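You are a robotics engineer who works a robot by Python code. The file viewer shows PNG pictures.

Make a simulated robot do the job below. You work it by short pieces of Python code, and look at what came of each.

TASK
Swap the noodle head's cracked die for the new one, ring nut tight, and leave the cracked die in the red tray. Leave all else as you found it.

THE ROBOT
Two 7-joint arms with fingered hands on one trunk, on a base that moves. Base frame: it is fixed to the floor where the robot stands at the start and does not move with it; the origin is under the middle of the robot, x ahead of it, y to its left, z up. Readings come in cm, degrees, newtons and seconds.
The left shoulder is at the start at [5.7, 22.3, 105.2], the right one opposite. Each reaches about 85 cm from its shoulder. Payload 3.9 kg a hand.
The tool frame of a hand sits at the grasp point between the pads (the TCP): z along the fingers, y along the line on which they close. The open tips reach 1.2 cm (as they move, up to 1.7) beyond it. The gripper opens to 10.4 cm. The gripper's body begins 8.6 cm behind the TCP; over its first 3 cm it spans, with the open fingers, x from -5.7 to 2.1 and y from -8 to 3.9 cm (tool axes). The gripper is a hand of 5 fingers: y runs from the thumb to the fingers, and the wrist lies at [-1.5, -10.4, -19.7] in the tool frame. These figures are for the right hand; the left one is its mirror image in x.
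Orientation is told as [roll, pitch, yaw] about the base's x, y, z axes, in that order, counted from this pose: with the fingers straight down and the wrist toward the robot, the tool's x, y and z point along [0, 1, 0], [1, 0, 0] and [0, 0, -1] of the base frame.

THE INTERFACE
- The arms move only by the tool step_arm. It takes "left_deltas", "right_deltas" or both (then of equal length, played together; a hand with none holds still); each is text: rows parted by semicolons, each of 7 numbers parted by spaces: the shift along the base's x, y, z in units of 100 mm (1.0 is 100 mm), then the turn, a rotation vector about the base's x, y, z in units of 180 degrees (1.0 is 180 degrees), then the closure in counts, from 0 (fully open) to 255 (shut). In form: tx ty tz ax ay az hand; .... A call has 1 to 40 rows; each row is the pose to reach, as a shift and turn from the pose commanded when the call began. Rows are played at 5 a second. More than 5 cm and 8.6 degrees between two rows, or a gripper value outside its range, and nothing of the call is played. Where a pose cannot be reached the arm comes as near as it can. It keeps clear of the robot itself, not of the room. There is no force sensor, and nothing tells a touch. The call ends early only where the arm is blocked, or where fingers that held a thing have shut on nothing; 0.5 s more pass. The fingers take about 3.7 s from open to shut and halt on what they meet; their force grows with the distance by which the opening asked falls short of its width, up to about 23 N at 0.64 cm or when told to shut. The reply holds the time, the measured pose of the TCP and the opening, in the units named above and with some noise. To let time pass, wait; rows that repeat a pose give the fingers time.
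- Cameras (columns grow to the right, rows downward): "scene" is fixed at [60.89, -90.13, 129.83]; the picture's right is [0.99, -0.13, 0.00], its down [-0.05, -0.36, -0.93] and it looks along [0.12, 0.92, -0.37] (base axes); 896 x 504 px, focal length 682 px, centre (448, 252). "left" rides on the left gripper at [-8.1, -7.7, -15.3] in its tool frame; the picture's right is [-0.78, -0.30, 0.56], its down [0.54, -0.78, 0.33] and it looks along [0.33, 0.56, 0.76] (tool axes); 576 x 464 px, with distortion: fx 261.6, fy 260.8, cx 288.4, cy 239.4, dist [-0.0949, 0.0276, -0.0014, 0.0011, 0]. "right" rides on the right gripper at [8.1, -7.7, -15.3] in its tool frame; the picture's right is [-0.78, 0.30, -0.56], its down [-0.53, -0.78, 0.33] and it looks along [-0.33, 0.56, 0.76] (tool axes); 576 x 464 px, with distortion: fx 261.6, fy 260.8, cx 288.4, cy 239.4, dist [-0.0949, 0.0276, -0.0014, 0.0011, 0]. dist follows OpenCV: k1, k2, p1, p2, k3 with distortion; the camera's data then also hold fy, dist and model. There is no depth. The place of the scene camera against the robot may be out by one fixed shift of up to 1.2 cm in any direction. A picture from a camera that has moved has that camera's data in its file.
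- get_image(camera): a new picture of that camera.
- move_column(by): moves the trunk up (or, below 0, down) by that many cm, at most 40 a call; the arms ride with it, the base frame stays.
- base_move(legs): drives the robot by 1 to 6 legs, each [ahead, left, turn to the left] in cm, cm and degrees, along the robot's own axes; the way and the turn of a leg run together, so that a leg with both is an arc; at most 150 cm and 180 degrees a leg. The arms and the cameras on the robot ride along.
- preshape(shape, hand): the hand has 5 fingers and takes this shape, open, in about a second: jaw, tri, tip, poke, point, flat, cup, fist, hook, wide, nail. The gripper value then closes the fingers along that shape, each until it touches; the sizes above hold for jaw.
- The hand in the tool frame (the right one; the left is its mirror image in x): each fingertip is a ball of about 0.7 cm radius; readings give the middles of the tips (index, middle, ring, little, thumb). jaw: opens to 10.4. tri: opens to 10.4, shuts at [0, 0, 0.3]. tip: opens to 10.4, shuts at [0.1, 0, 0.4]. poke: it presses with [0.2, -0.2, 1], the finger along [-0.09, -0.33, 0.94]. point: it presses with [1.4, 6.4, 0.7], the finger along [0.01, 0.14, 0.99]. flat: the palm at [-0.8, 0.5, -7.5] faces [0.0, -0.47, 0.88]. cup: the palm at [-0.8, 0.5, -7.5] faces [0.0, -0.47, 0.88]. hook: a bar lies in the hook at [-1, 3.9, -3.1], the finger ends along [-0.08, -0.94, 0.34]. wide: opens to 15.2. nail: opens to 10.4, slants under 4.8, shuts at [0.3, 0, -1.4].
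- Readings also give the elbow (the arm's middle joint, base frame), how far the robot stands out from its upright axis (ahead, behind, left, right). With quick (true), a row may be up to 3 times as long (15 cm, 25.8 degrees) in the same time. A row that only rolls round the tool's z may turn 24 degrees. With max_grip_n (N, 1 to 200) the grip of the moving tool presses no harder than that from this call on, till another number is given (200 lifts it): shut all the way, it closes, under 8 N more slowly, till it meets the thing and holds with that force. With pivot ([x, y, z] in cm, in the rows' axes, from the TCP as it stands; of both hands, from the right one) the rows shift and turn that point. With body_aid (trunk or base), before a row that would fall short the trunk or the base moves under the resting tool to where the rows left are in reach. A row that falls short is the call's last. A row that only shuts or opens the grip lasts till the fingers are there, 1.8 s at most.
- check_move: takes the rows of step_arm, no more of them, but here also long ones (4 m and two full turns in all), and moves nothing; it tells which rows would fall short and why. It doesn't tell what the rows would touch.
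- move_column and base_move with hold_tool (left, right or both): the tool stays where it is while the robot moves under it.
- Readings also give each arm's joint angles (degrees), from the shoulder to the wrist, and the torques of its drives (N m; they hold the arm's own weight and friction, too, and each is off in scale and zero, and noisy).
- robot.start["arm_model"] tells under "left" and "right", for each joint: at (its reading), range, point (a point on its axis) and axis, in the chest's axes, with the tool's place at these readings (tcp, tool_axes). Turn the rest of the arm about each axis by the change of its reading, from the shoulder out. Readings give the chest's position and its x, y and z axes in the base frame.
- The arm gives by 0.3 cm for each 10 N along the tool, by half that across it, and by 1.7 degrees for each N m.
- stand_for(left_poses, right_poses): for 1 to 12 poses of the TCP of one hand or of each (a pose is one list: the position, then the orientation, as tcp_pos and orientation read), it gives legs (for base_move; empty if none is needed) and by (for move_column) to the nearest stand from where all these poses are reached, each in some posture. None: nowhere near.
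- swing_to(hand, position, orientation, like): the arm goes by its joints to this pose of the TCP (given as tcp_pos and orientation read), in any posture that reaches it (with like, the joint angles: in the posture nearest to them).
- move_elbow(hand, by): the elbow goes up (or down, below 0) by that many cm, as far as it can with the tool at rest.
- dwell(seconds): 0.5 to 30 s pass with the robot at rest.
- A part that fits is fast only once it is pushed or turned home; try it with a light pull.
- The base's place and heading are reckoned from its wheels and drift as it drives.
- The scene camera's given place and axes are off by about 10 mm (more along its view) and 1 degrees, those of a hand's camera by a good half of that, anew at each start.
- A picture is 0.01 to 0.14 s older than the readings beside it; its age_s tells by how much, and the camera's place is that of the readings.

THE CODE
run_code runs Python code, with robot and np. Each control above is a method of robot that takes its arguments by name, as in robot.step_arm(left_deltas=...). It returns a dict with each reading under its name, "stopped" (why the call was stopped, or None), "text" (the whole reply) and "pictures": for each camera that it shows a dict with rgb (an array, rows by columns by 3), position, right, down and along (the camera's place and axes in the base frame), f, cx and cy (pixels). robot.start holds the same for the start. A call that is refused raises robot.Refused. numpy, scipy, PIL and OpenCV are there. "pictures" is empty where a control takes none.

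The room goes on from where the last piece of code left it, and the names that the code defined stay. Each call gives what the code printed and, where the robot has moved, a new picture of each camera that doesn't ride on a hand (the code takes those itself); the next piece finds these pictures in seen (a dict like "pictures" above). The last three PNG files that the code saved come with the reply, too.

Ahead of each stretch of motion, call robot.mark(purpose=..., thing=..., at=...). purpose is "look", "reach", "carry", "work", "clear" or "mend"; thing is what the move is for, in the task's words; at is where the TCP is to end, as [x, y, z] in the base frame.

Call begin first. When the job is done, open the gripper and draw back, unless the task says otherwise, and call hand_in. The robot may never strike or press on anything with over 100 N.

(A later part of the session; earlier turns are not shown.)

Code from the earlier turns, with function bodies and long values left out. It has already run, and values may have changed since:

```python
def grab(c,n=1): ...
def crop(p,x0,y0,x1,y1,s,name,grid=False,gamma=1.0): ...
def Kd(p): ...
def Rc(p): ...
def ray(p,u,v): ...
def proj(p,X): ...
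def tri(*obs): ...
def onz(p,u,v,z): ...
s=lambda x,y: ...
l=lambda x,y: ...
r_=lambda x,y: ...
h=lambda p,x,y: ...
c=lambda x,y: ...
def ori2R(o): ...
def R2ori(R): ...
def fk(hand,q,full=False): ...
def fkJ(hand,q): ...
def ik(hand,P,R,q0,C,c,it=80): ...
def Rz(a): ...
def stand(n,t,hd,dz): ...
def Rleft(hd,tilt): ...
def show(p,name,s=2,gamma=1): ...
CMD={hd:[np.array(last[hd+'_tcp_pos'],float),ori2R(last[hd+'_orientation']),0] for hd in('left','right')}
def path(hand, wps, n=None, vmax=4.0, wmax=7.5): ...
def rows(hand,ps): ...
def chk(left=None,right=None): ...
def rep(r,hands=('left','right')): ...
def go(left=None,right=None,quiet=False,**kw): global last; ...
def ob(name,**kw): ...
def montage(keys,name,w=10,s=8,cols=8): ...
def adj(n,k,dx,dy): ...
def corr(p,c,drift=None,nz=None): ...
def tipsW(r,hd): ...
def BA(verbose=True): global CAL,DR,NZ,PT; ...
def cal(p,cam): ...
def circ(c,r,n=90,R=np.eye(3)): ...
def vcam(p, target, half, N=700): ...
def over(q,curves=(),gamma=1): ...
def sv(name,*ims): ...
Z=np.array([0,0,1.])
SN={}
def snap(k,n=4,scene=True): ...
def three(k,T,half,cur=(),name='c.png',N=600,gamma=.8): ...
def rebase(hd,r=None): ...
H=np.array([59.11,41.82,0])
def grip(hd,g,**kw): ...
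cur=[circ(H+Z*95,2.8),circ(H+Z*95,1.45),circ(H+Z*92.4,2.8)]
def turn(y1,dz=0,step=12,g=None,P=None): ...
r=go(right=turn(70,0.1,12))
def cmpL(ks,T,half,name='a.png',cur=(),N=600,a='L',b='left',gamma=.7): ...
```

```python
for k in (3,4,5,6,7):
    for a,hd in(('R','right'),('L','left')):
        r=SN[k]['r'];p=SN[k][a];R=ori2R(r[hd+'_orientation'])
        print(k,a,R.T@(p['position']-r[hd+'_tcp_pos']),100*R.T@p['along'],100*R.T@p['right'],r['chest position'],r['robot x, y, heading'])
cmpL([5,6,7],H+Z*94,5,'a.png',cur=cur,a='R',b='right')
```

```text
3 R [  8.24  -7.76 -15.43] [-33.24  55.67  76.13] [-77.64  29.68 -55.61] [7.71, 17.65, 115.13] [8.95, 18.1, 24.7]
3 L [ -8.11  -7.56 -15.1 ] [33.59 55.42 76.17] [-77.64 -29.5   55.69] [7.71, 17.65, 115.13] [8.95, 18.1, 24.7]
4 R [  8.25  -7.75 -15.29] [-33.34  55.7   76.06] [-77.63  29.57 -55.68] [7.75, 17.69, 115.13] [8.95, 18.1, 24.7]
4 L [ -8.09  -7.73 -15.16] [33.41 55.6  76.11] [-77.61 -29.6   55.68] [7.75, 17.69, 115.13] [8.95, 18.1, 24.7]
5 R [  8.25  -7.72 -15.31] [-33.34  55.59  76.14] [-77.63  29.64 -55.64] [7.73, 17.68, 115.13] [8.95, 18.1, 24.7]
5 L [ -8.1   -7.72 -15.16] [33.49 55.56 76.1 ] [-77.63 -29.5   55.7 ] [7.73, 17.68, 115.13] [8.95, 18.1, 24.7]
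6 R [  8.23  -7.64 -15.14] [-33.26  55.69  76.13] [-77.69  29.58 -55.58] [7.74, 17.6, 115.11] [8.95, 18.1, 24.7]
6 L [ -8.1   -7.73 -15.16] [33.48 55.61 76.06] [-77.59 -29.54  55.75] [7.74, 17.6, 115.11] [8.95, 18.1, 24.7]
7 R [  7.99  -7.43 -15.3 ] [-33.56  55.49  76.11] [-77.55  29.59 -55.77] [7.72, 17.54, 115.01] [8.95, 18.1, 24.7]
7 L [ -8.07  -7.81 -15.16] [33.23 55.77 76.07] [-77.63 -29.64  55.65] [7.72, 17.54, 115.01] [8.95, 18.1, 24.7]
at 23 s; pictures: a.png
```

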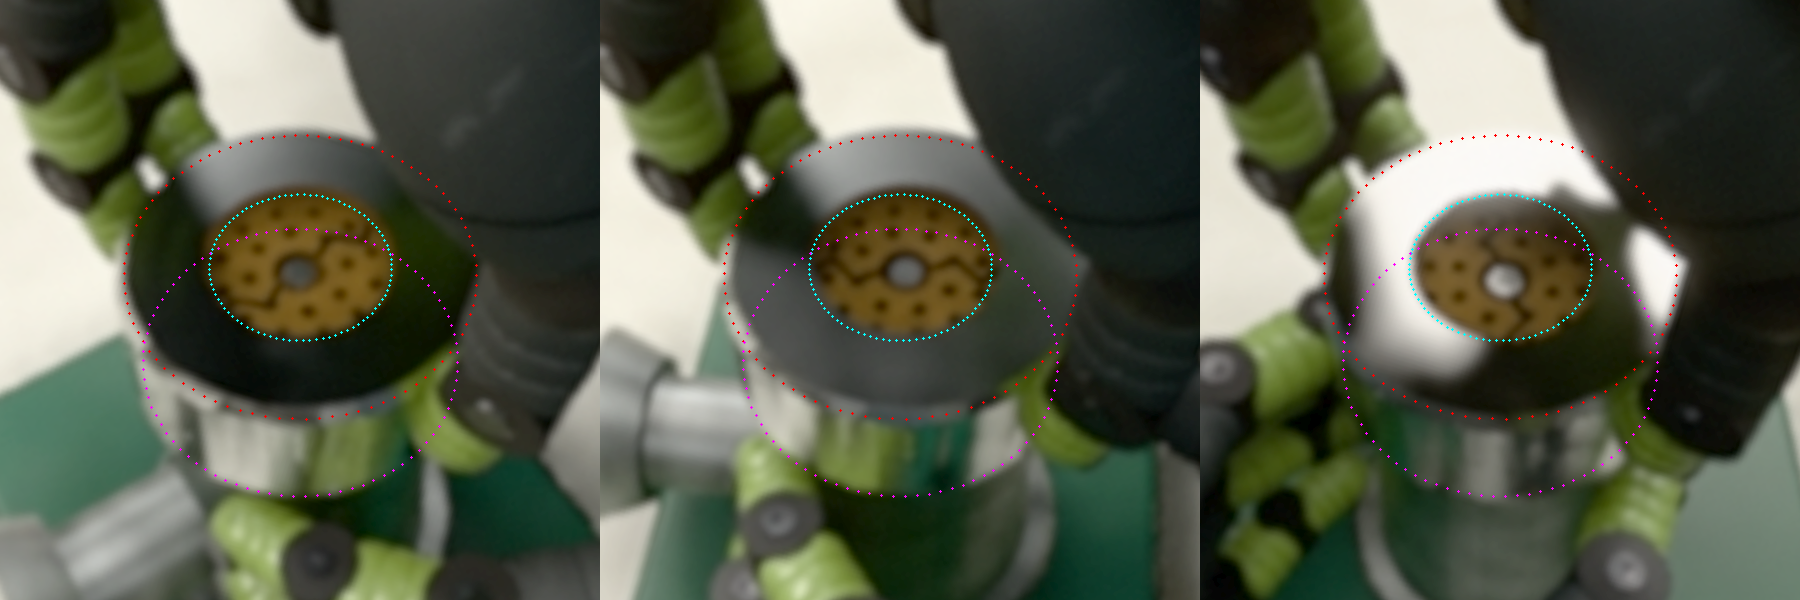

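```python
def Pn(y,z):
    t=(y+50)/120;return np.array([59.09,41.83,0])*(1-t)+np.array([59.17,41.70,0])*t+Z*z
def arc(y0,y1,z0,z1,g,step):
    n=int(np.ceil(abs(y1-y0)/step-1e-6));return [(Pn(y0+(y1-y0)*t,z0+(z1-z0)*t),ori2R([0,0,y0+(y1-y0)*t]),g) for t in np.arange(1,n+1)/n]
def gr(ps,g): return [(ps[-1][0],ps[-1][1],g)]
ps=gr([CMD['right']],72);ps+=arc(70,-50,94.34,94.3,72,15);ps+=gr(ps,72)+gr(ps,255);ps+=arc(-50,70,94.3,94.6,255,12)
r=go(right=ps);rep(r,['left'])
q=snap(8);cmpL([5,7,8],H+Z*93.5,4,cur=cur);cmpL([5,7,8],H+Z*94,5,'b.png',cur=cur,a='R',b='right')
```

```text
t 30.3 stopped None
right [59.28, 41.68, 94.37] [-0.1, 0.3, 69.9] gap 4.66 | cmd [59.17 41.7  94.6 ] [ 0.  0. 70.] 255
   q [96.4, 23.3, -95.4, 85.7, -99.8, 51.0, -158.5] tau [21.73, -0.8, 7.64, -1.82, -0.51, -1.64, -0.1] elbow [53.26, 1.48, 116.41]
   tips [[0.93, 3.32, 0.39], [-0.95, 3.22, 0.37], [-2.51, -0.51, -6.48], [-3.74, -0.65, -7.17], [0.08, -3.35, 0.27]]
t 30.3 stopped None
left [59.32, 41.99, 90.12] [-84.1, -0.1, 74.8] gap 3.97 | cmd [59.11 41.82 90.1 ] [-84.   0.  75.] 255
   q [68.2, 23.5, -105.6, 101.7, 153.0, 82.7, 14.5] tau [9.53, -1.64, 5.87, 3.1, -1.06, -0.15, 0.08] elbow [22.68, 60.98, 101.33]
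   tips [[-0.53, 2.73, 0.4], [1.18, 2.92, 0.4], [2.82, 3.11, -0.04], [4.4, 3.21, -1.28], [0.01, -3.02, 0.26]]
at 30 s; pictures: scene, a.png, b.png
```

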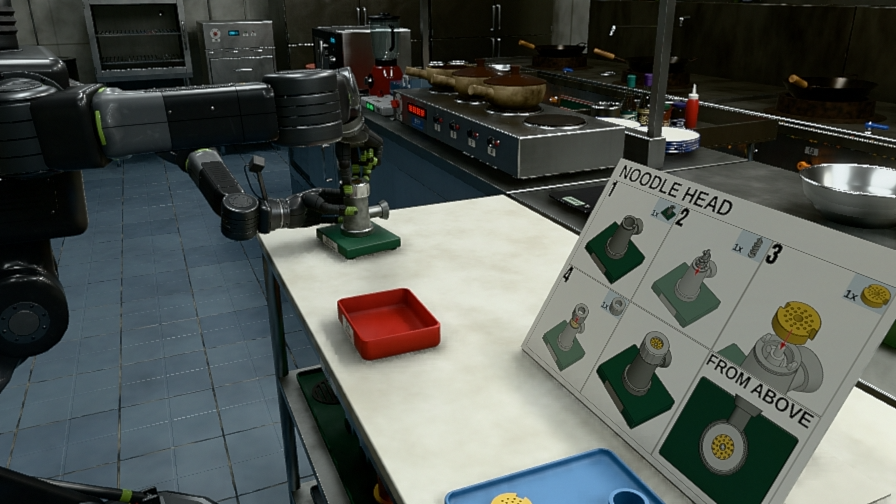

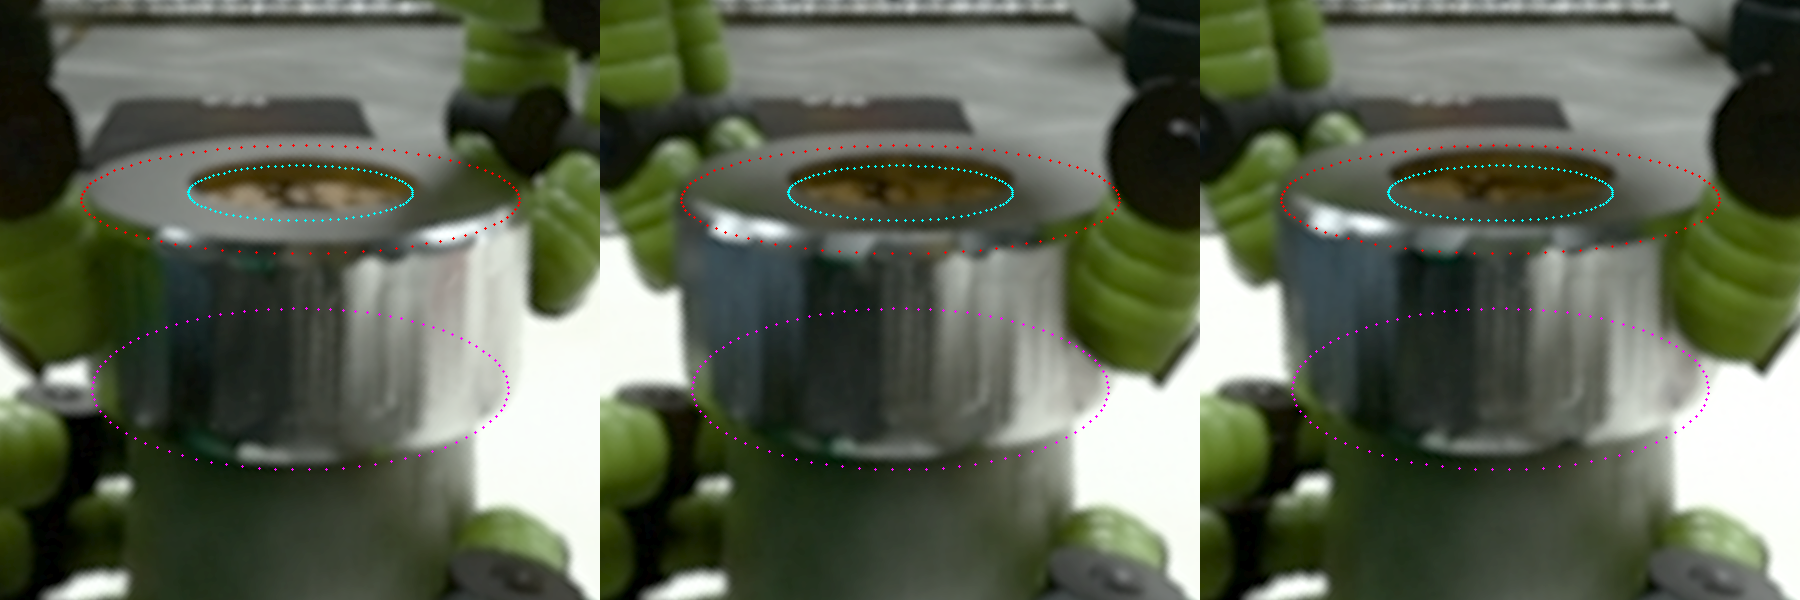

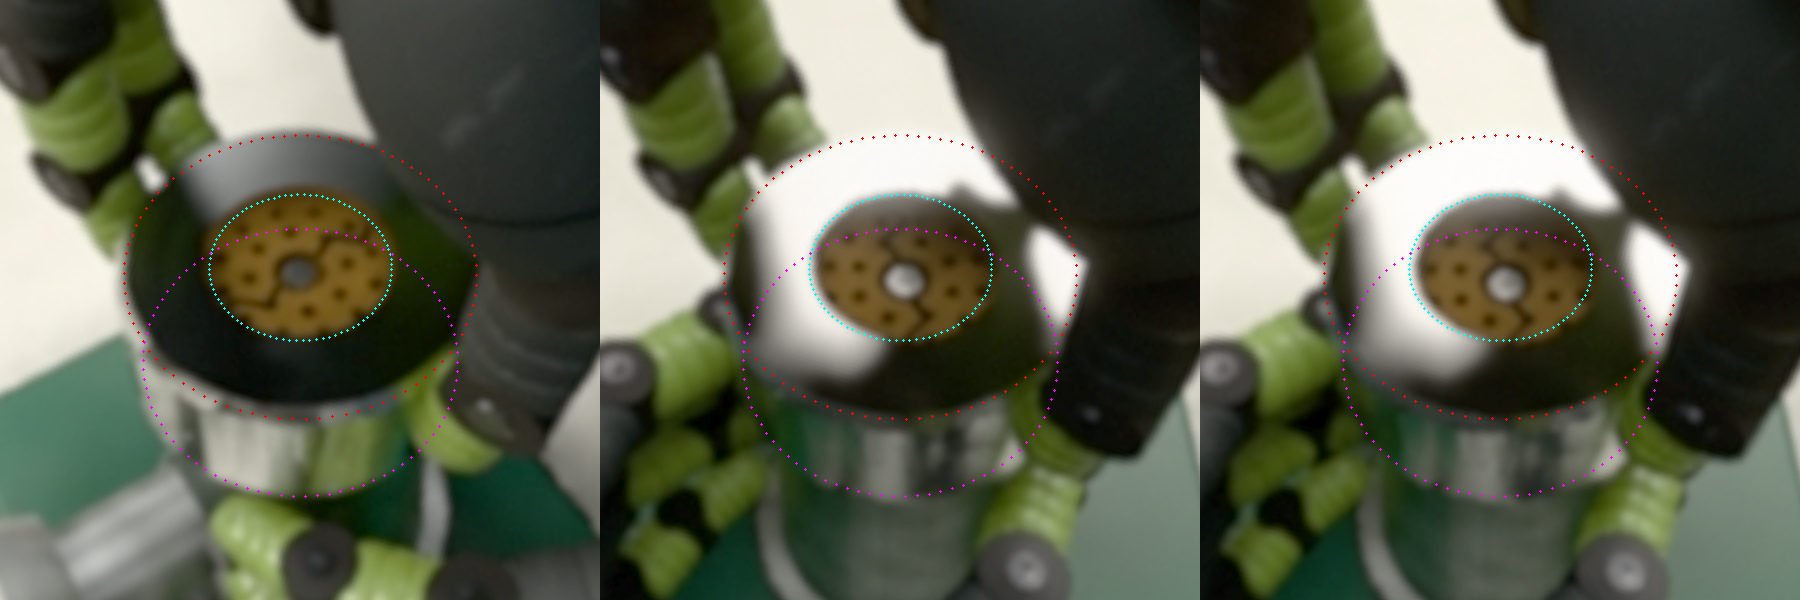

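```python
def stroke_off(z,up=.33):
    ps=gr([CMD['right']],72);ps+=arc(70,-50,CMD['right'][0][2],z,72,15);ps+=gr(ps,72)+gr(ps,255);ps+=arc(-50,70,z,z+up,255,12)
    return go(right=ps)
r=stroke_off(94.35)
q=snap(9);cmpL([5,8,9],H+Z*93.5,4,cur=cur)
```

```text
t 37.5 stopped None
right [59.1, 41.6, 94.48] [0.0, 0.3, 70.0] gap 4.68 | cmd [59.17 41.7  94.68] [ 0.  0. 70.] 255
   q [97.4, 23.4, -96.9, 86.0, -98.8, 50.0, -158.3] tau [22.42, -0.15, 8.63, -2.19, -0.61, -1.97, -0.1] elbow [53.04, 1.13, 116.94]
   tips [[0.83, 3.4, 0.37], [-0.88, 3.29, 0.43], [-2.42, -0.4, -6.57], [-3.65, -0.48, -7.01], [0.07, -3.21, 0.38]]
at 37 s; pictures: scene, a.png
```

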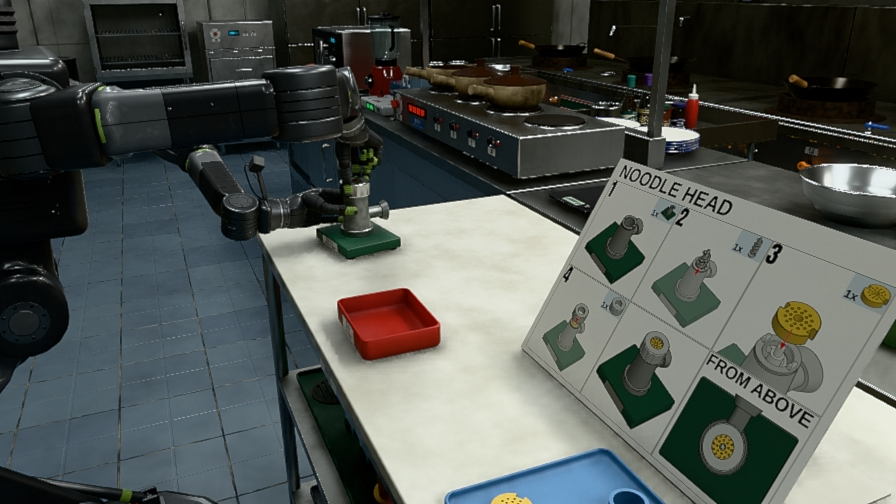

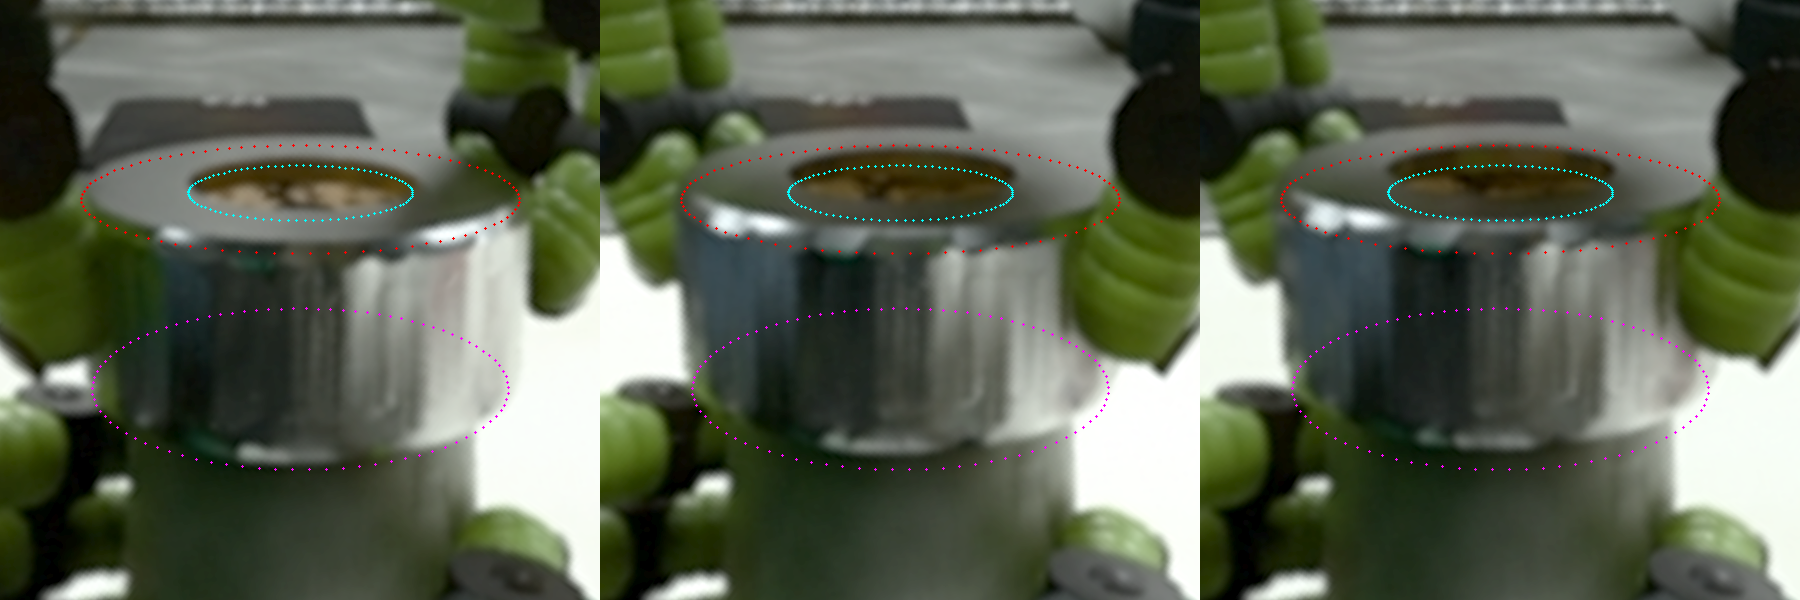

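```python
r=stroke_off(94.42)
q=snap(10);cmpL([5,9,10],H+Z*93.5,4,cur=cur)
```

```text
t 44.3 stopped None
right [59.14, 41.67, 94.61] [-0.2, 0.2, 70.1] gap 4.62 | cmd [59.17 41.7  94.75] [ 0.  0. 70.] 255
   q [97.5, 23.3, -97.0, 85.9, -98.9, 49.9, -158.3] tau [22.37, 0.23, 8.67, -2.14, -0.64, -1.96, -0.12] elbow [53.28, 1.41, 117.06]
   tips [[0.96, 3.28, 0.35], [-0.88, 3.29, 0.43], [-2.42, -0.4, -6.57], [-3.71, -0.48, -7.07], [0.17, -3.26, 0.24]]
at 44 s; pictures: scene, a.png
```

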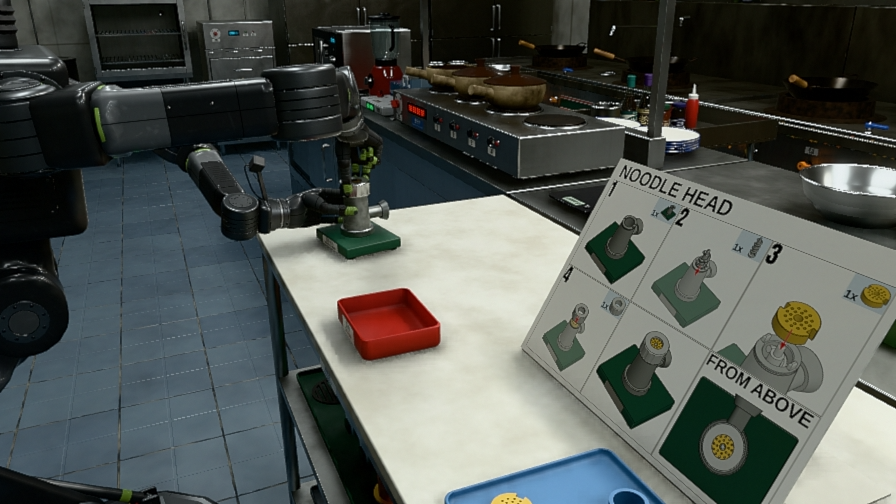

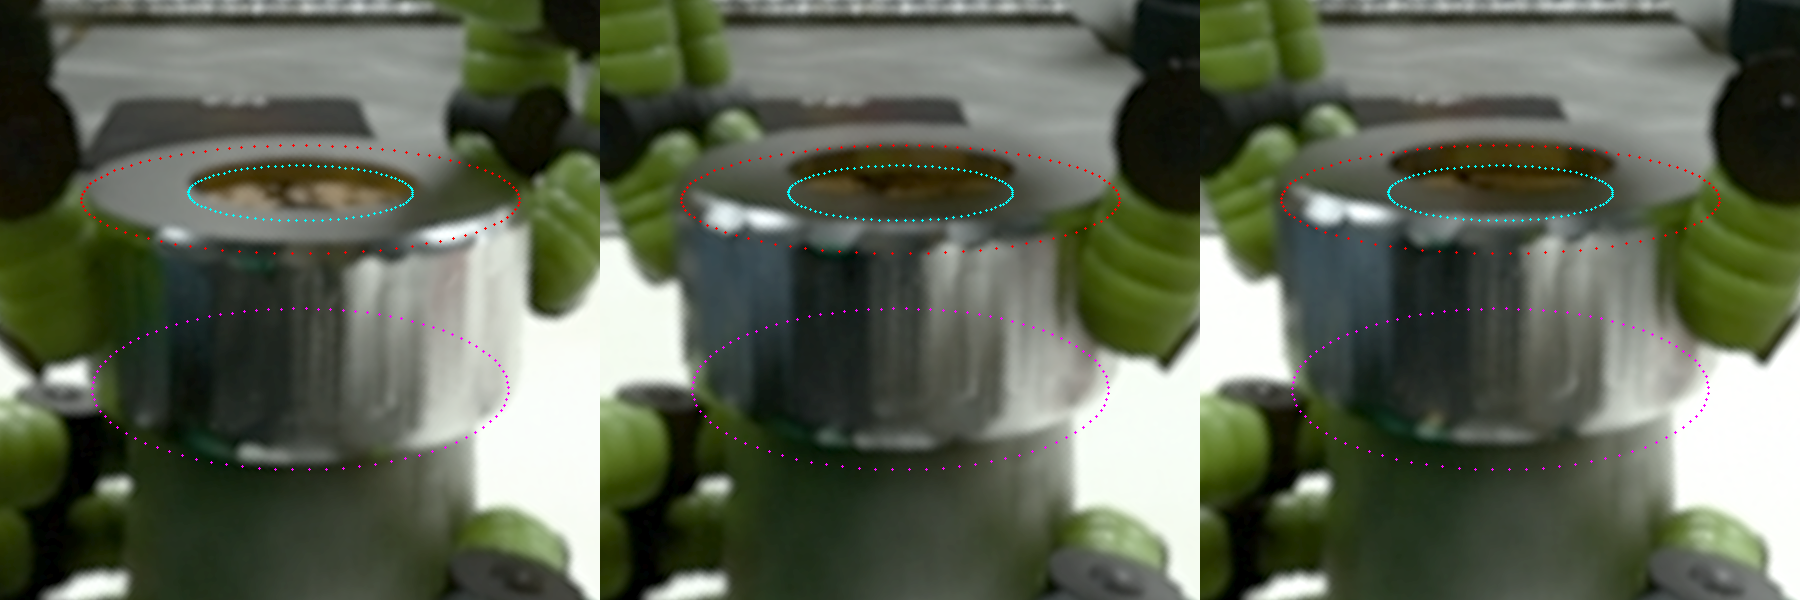

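```python
r=stroke_off(94.49)
q=snap(11);cmpL([5,10,11],H+Z*93.5,4,cur=cur)
```

```text
t 51.5 stopped None
right [59.27, 41.57, 94.71] [-0.1, 0.2, 70.1] gap 4.56 | cmd [59.17 41.7  94.82] [ 0.  0. 70.] 255
   q [97.2, 23.5, -96.0, 85.9, -99.1, 50.8, -158.6] tau [22.14, -0.72, 8.84, -1.68, -0.32, -2.2, -0.05] elbow [53.11, 1.46, 116.64]
   tips [[1.02, 3.3, 0.45], [-0.88, 3.29, 0.43], [-2.58, -0.49, -6.48], [-3.61, -0.69, -7.09], [0.08, -3.23, 0.31]]
at 52 s; pictures: scene, a.png
```

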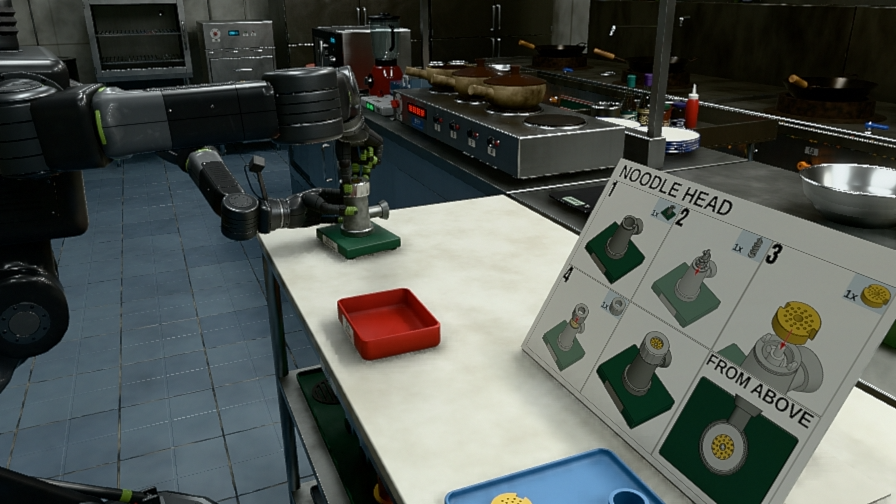

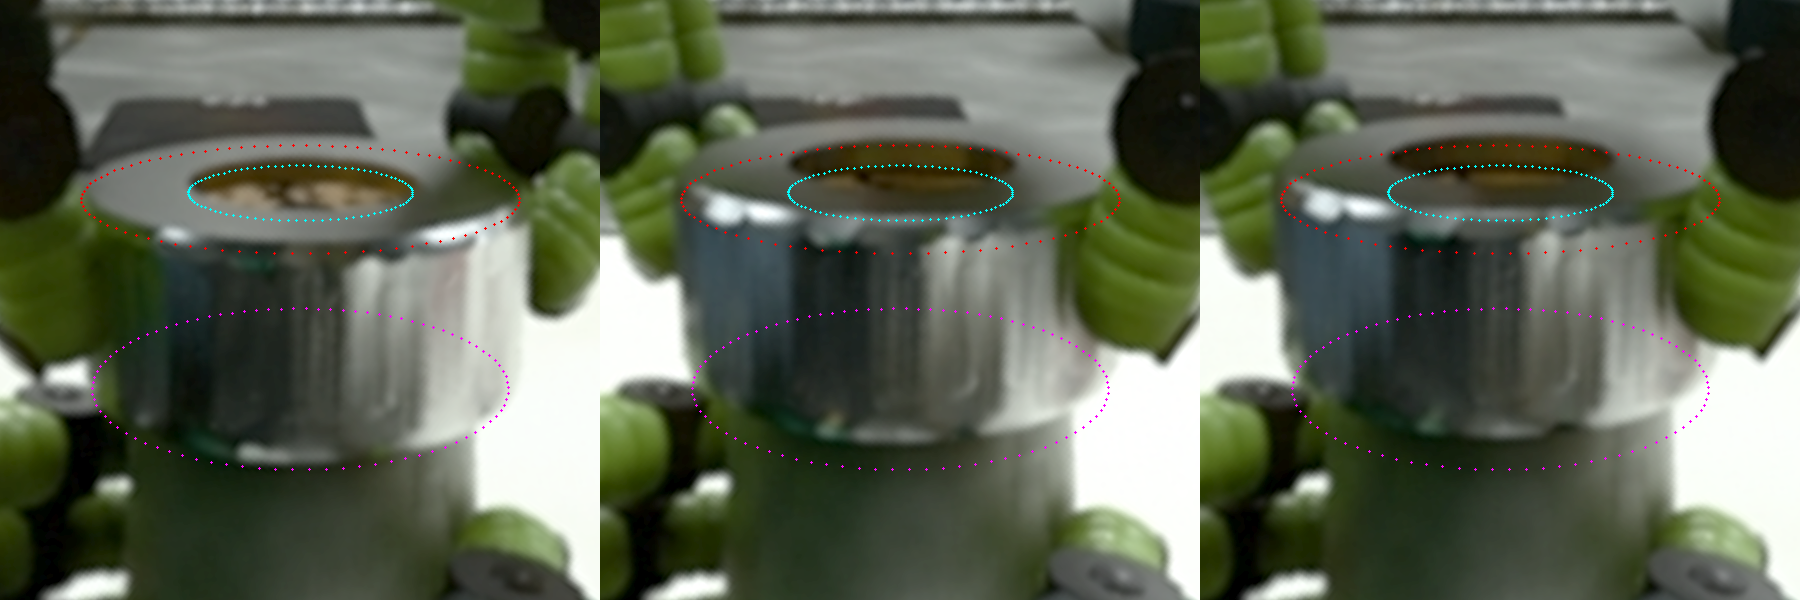

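```python
r=stroke_off(94.56,.38)
q=snap(12);cmpL([5,11,12],H+Z*93.5,4,cur=cur)
```

```text
t 58.8 stopped None
right [59.23, 41.69, 94.71] [0.2, 0.2, 70.2] gap 4.69 | cmd [59.17 41.7  94.94] [ 0.  0. 70.] 255
   q [97.9, 23.4, -97.0, 85.8, -98.1, 50.1, -158.6] tau [22.5, -0.56, 9.1, -2.05, -0.42, -2.26, -0.02] elbow [53.0, 1.39, 117.04]
   tips [[0.81, 3.25, 0.39], [-0.88, 3.29, 0.43], [-2.58, -0.49, -6.48], [-3.67, -0.58, -7.04], [0.09, -3.34, 0.25]]
at 59 s; pictures: scene, a.png
```

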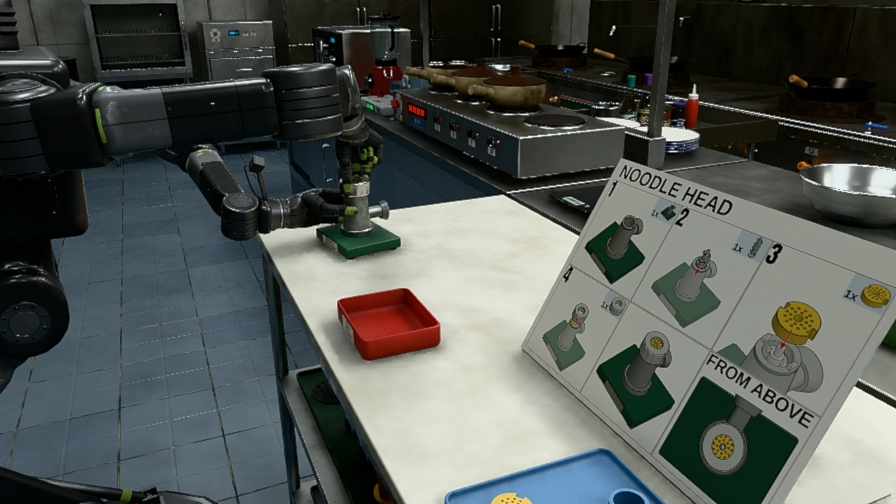

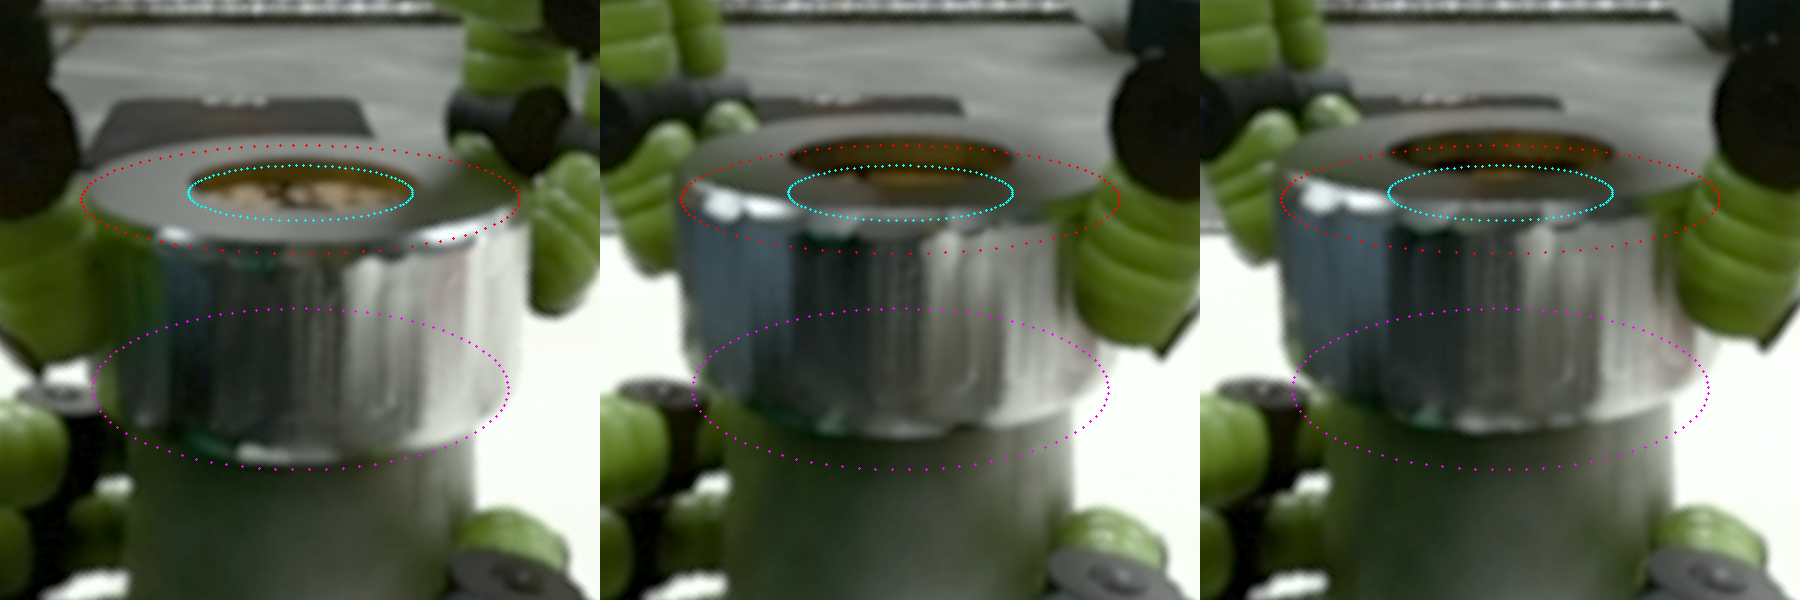

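```python
r=stroke_off(94.63,.38)
q=snap(13);cmpL([5,12,13],H+Z*93.5,4,cur=cur)
```

```text
t 65.8 stopped None
right [59.16, 41.69, 94.74] [-0.2, 0.0, 70.2] gap 4.62 | cmd [59.17 41.7  95.01] [ 0.  0. 70.] 255
   q [97.2, 23.5, -96.1, 86.2, -99.4, 50.6, -158.2] tau [22.28, 0.7, 8.52, -2.78, -0.79, -1.92, -0.14] elbow [52.91, 1.52, 116.81]
   tips [[0.88, 3.25, 0.38], [-0.88, 3.29, 0.43], [-2.5, -0.42, -6.59], [-3.67, -0.58, -7.04], [0.09, -3.34, 0.25]]
at 66 s; pictures: scene, a.png
```

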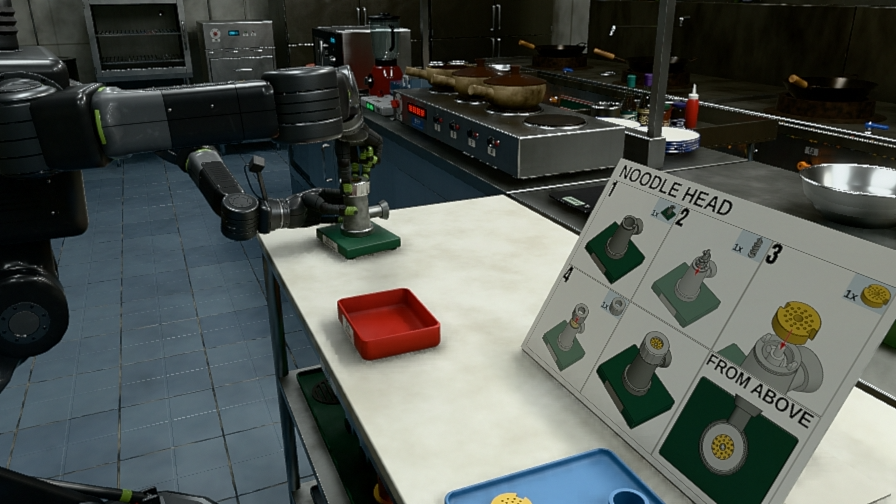

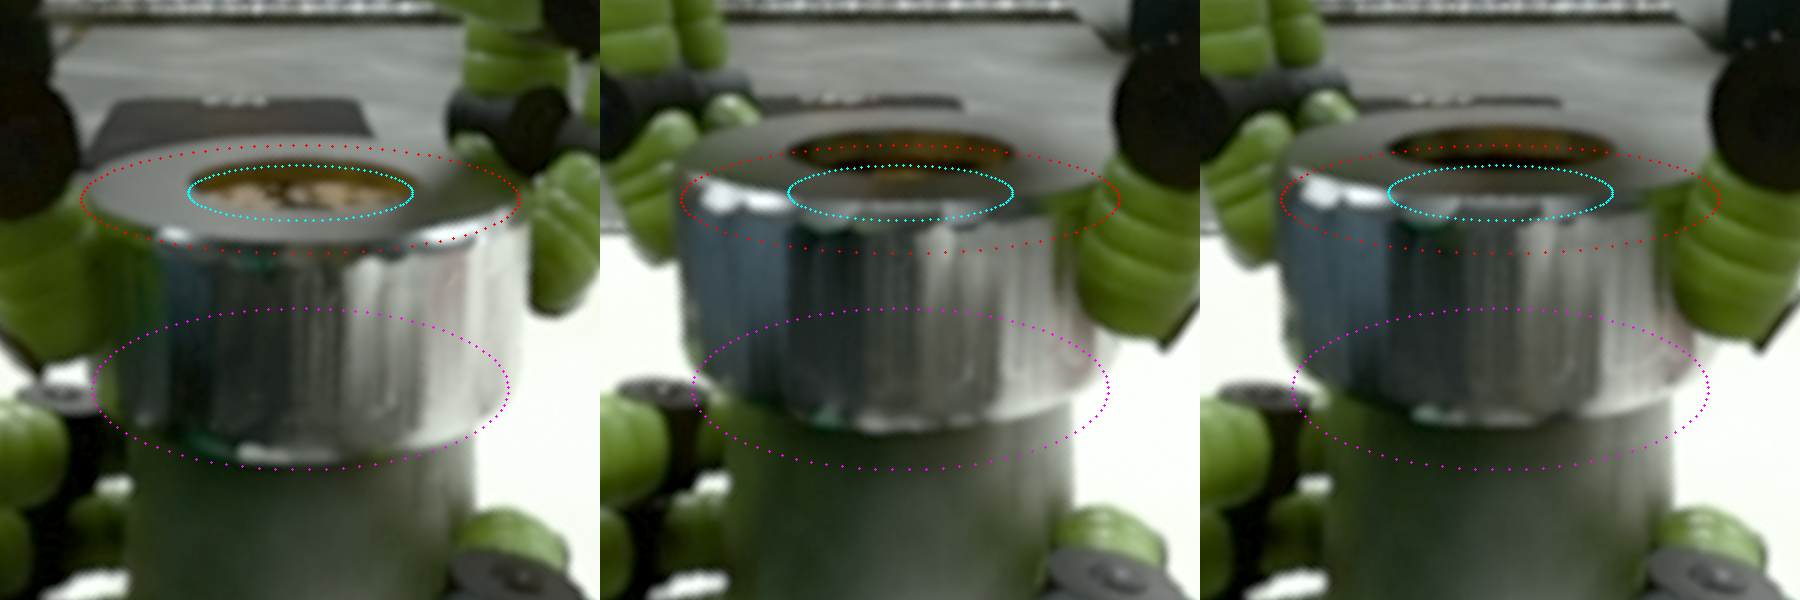

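```python
r=stroke_off(94.70,.4)
q=snap(14);cmpL([5,13,14],H+Z*93.5,4,cur=cur)
```

```text
t 73.2 stopped None
right [59.29, 41.7, 94.84] [-0.2, 0.2, 70.0] gap 4.7 | cmd [59.17 41.7  95.1 ] [ 0.  0. 70.] 255
   q [98.2, 23.3, -97.3, 86.1, -98.5, 50.2, -158.1] tau [22.2, -0.52, 8.98, -2.38, -0.41, -2.34, -0.05] elbow [52.82, 1.46, 117.2]
   tips [[0.89, 3.4, 0.42], [-0.97, 3.4, 0.35], [-2.5, -0.5, -6.51], [-3.68, -0.62, -7.07], [0.1, -3.23, 0.3]]
at 73 s; pictures: scene, a.png
```

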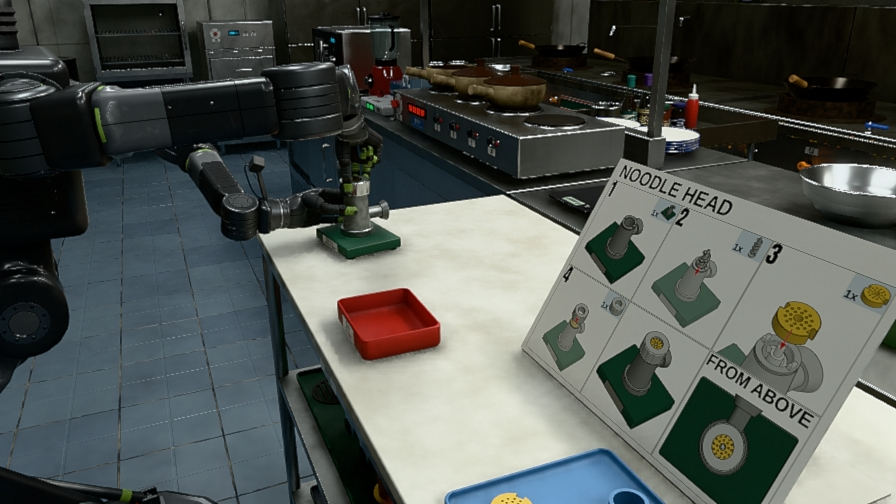

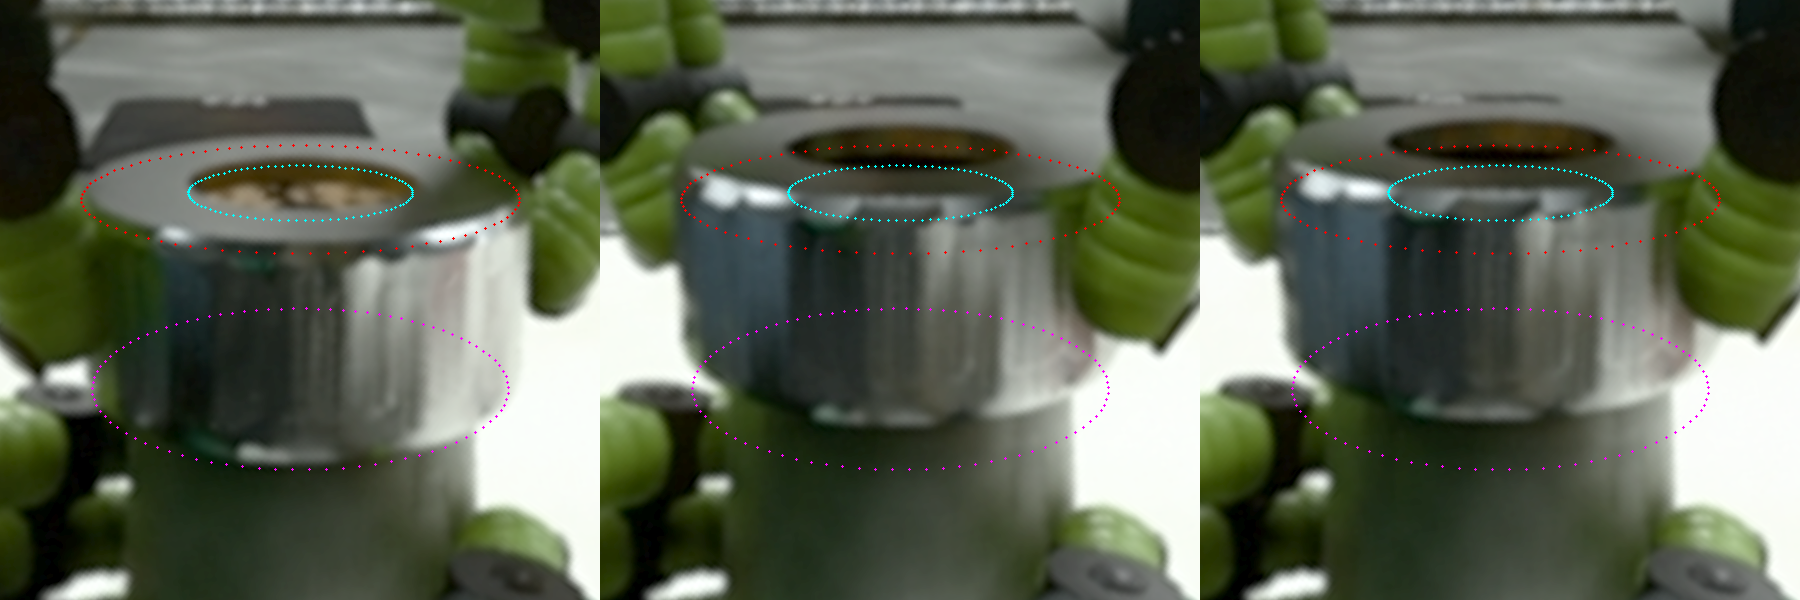

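```python
r=stroke_off(94.77,.4)
q=snap(15);cmpL([5,14,15],H+Z*93.5,4,cur=cur)
```

```text
t 80.1 stopped None
right [59.27, 41.79, 95.0] [0.3, 0.2, 70.4] gap 4.62 | cmd [59.17 41.7  95.17] [ 0.  0. 70.] 255
   q [97.0, 23.4, -95.5, 85.6, -98.5, 50.9, -159.2] tau [22.48, -1.16, 9.13, -1.64, -0.23, -2.16, -0.05] elbow [53.0, 1.29, 116.78]
   tips [[0.98, 3.31, 0.45], [-0.89, 3.15, 0.45], [-2.47, -0.41, -6.64], [-3.68, -0.62, -7.07], [0.15, -3.3, 0.28]]
at 80 s; pictures: scene, a.png
```

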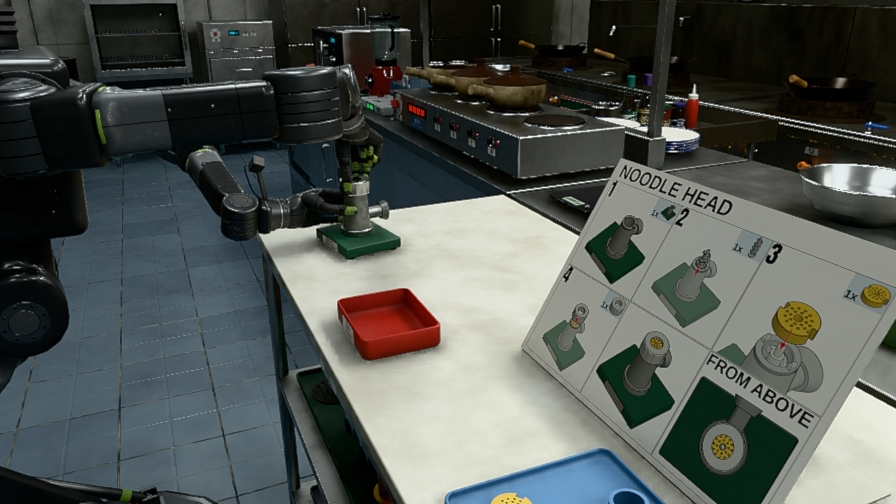

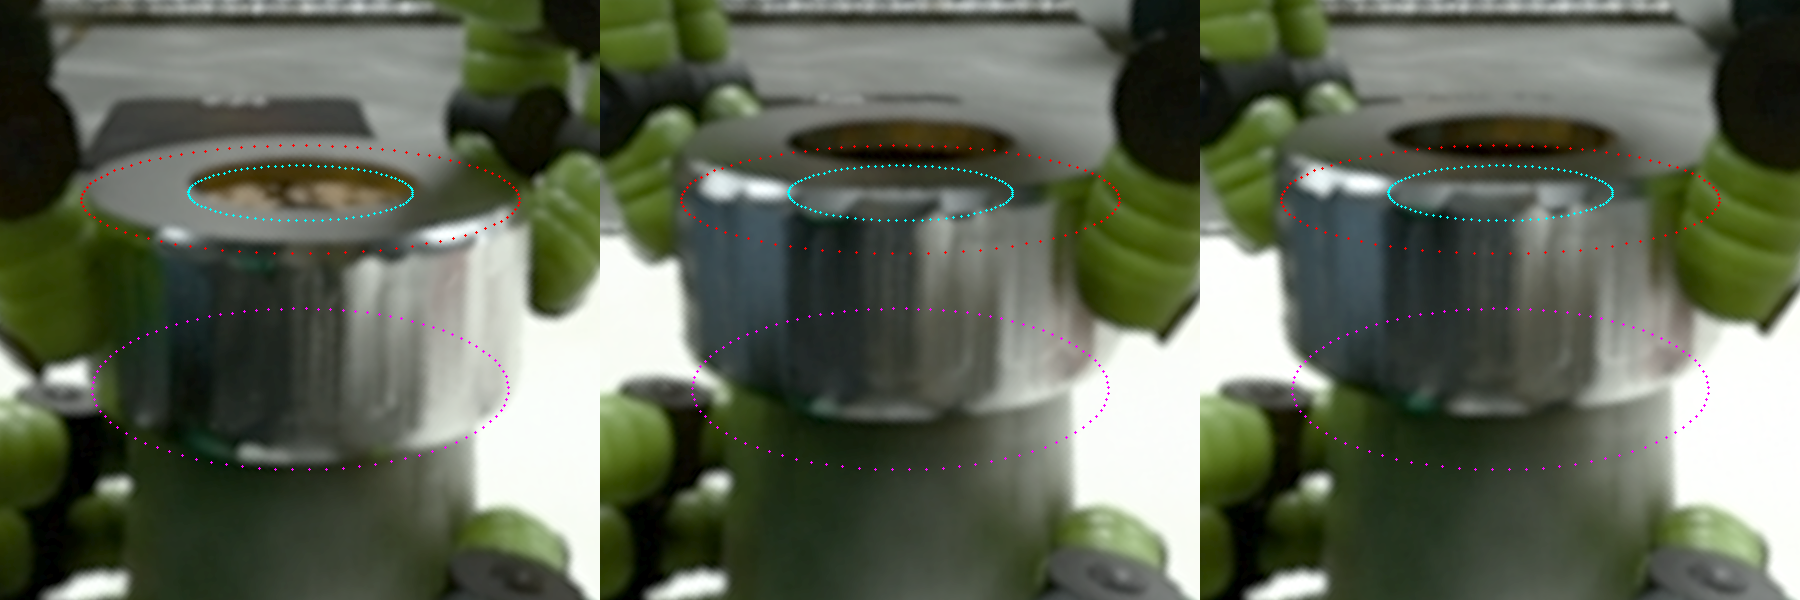

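```python
r=stroke_off(94.84,.4)
q=snap(16);cmpL([5,15,16],H+Z*93.5,4,cur=cur)
```

```text
t 87.3 stopped None
right [59.13, 41.73, 95.18] [0.2, 0.1, 70.1] gap 4.72 | cmd [59.17 41.7  95.24] [ 0.  0. 70.] 255
   q [98.0, 23.3, -96.6, 85.6, -97.9, 50.4, -158.6] tau [20.26, -0.31, 6.28, -1.41, -0.21, -0.95, -0.14] elbow [52.95, 1.64, 117.38]
   tips [[0.88, 3.38, 0.4], [-0.91, 3.35, 0.51], [-2.58, -0.52, -6.51], [-3.61, -0.6, -7.04], [-0.02, -3.21, 0.36]]
at 87 s; pictures: scene, a.png
```

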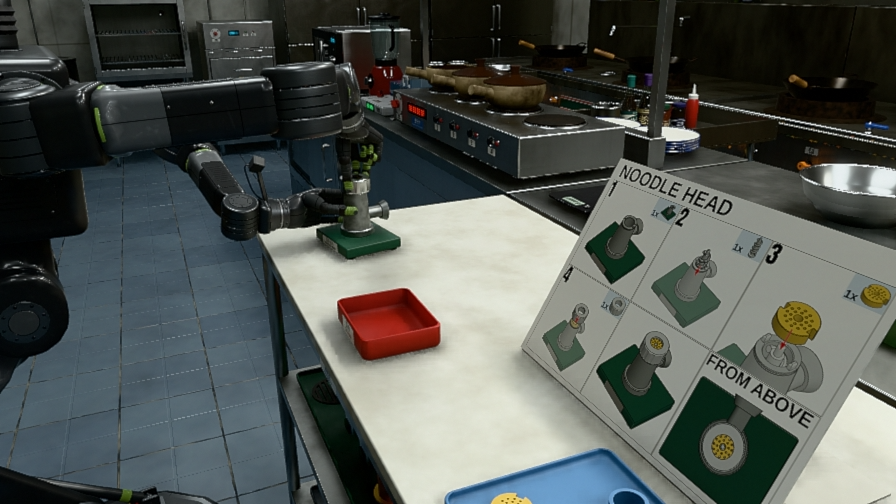

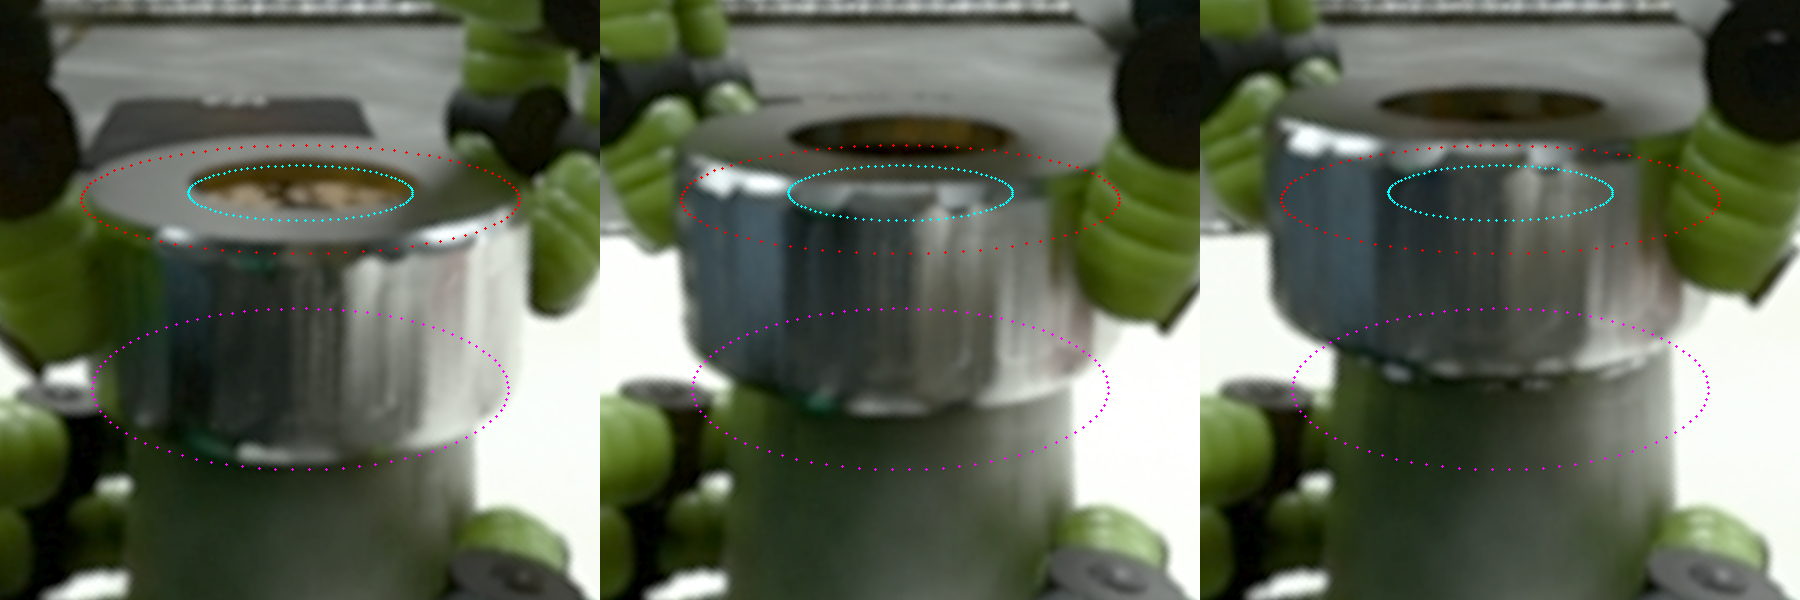

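```python
NP=np.array([62,22.5,0])
robot.mark(purpose='carry',thing='ring nut (set aside on the table)',at=[62,22.5,83.8])
R70=ori2R([0,0,70])
ps=[(np.array([59.19,41.62,z]),R70,255) for z in (95.6,96.1,96.8,97.6,98.4)]
r=go(right=ps)
q=snap(17);three(17,H+Z*94.5,5)
```

```text
t 88.8 stopped None
right [59.12, 41.71, 98.5] [0.1, 0.2, 70.1] gap 4.72 | cmd [59.19 41.62 98.4 ] [ 0.  0. 70.] 255
   q [100.7, 23.4, -94.7, 85.6, -95.1, 53.6, -159.6] tau [19.56, -0.34, 6.23, -2.03, -0.25, -0.96, -0.14] elbow [52.98, 1.07, 118.83]
   tips [[0.88, 3.38, 0.4], [-0.91, 3.35, 0.51], [-2.58, -0.52, -6.51], [-3.61, -0.6, -7.04], [-0.02, -3.21, 0.36]]
at 89 s; pictures: scene, c.png
```

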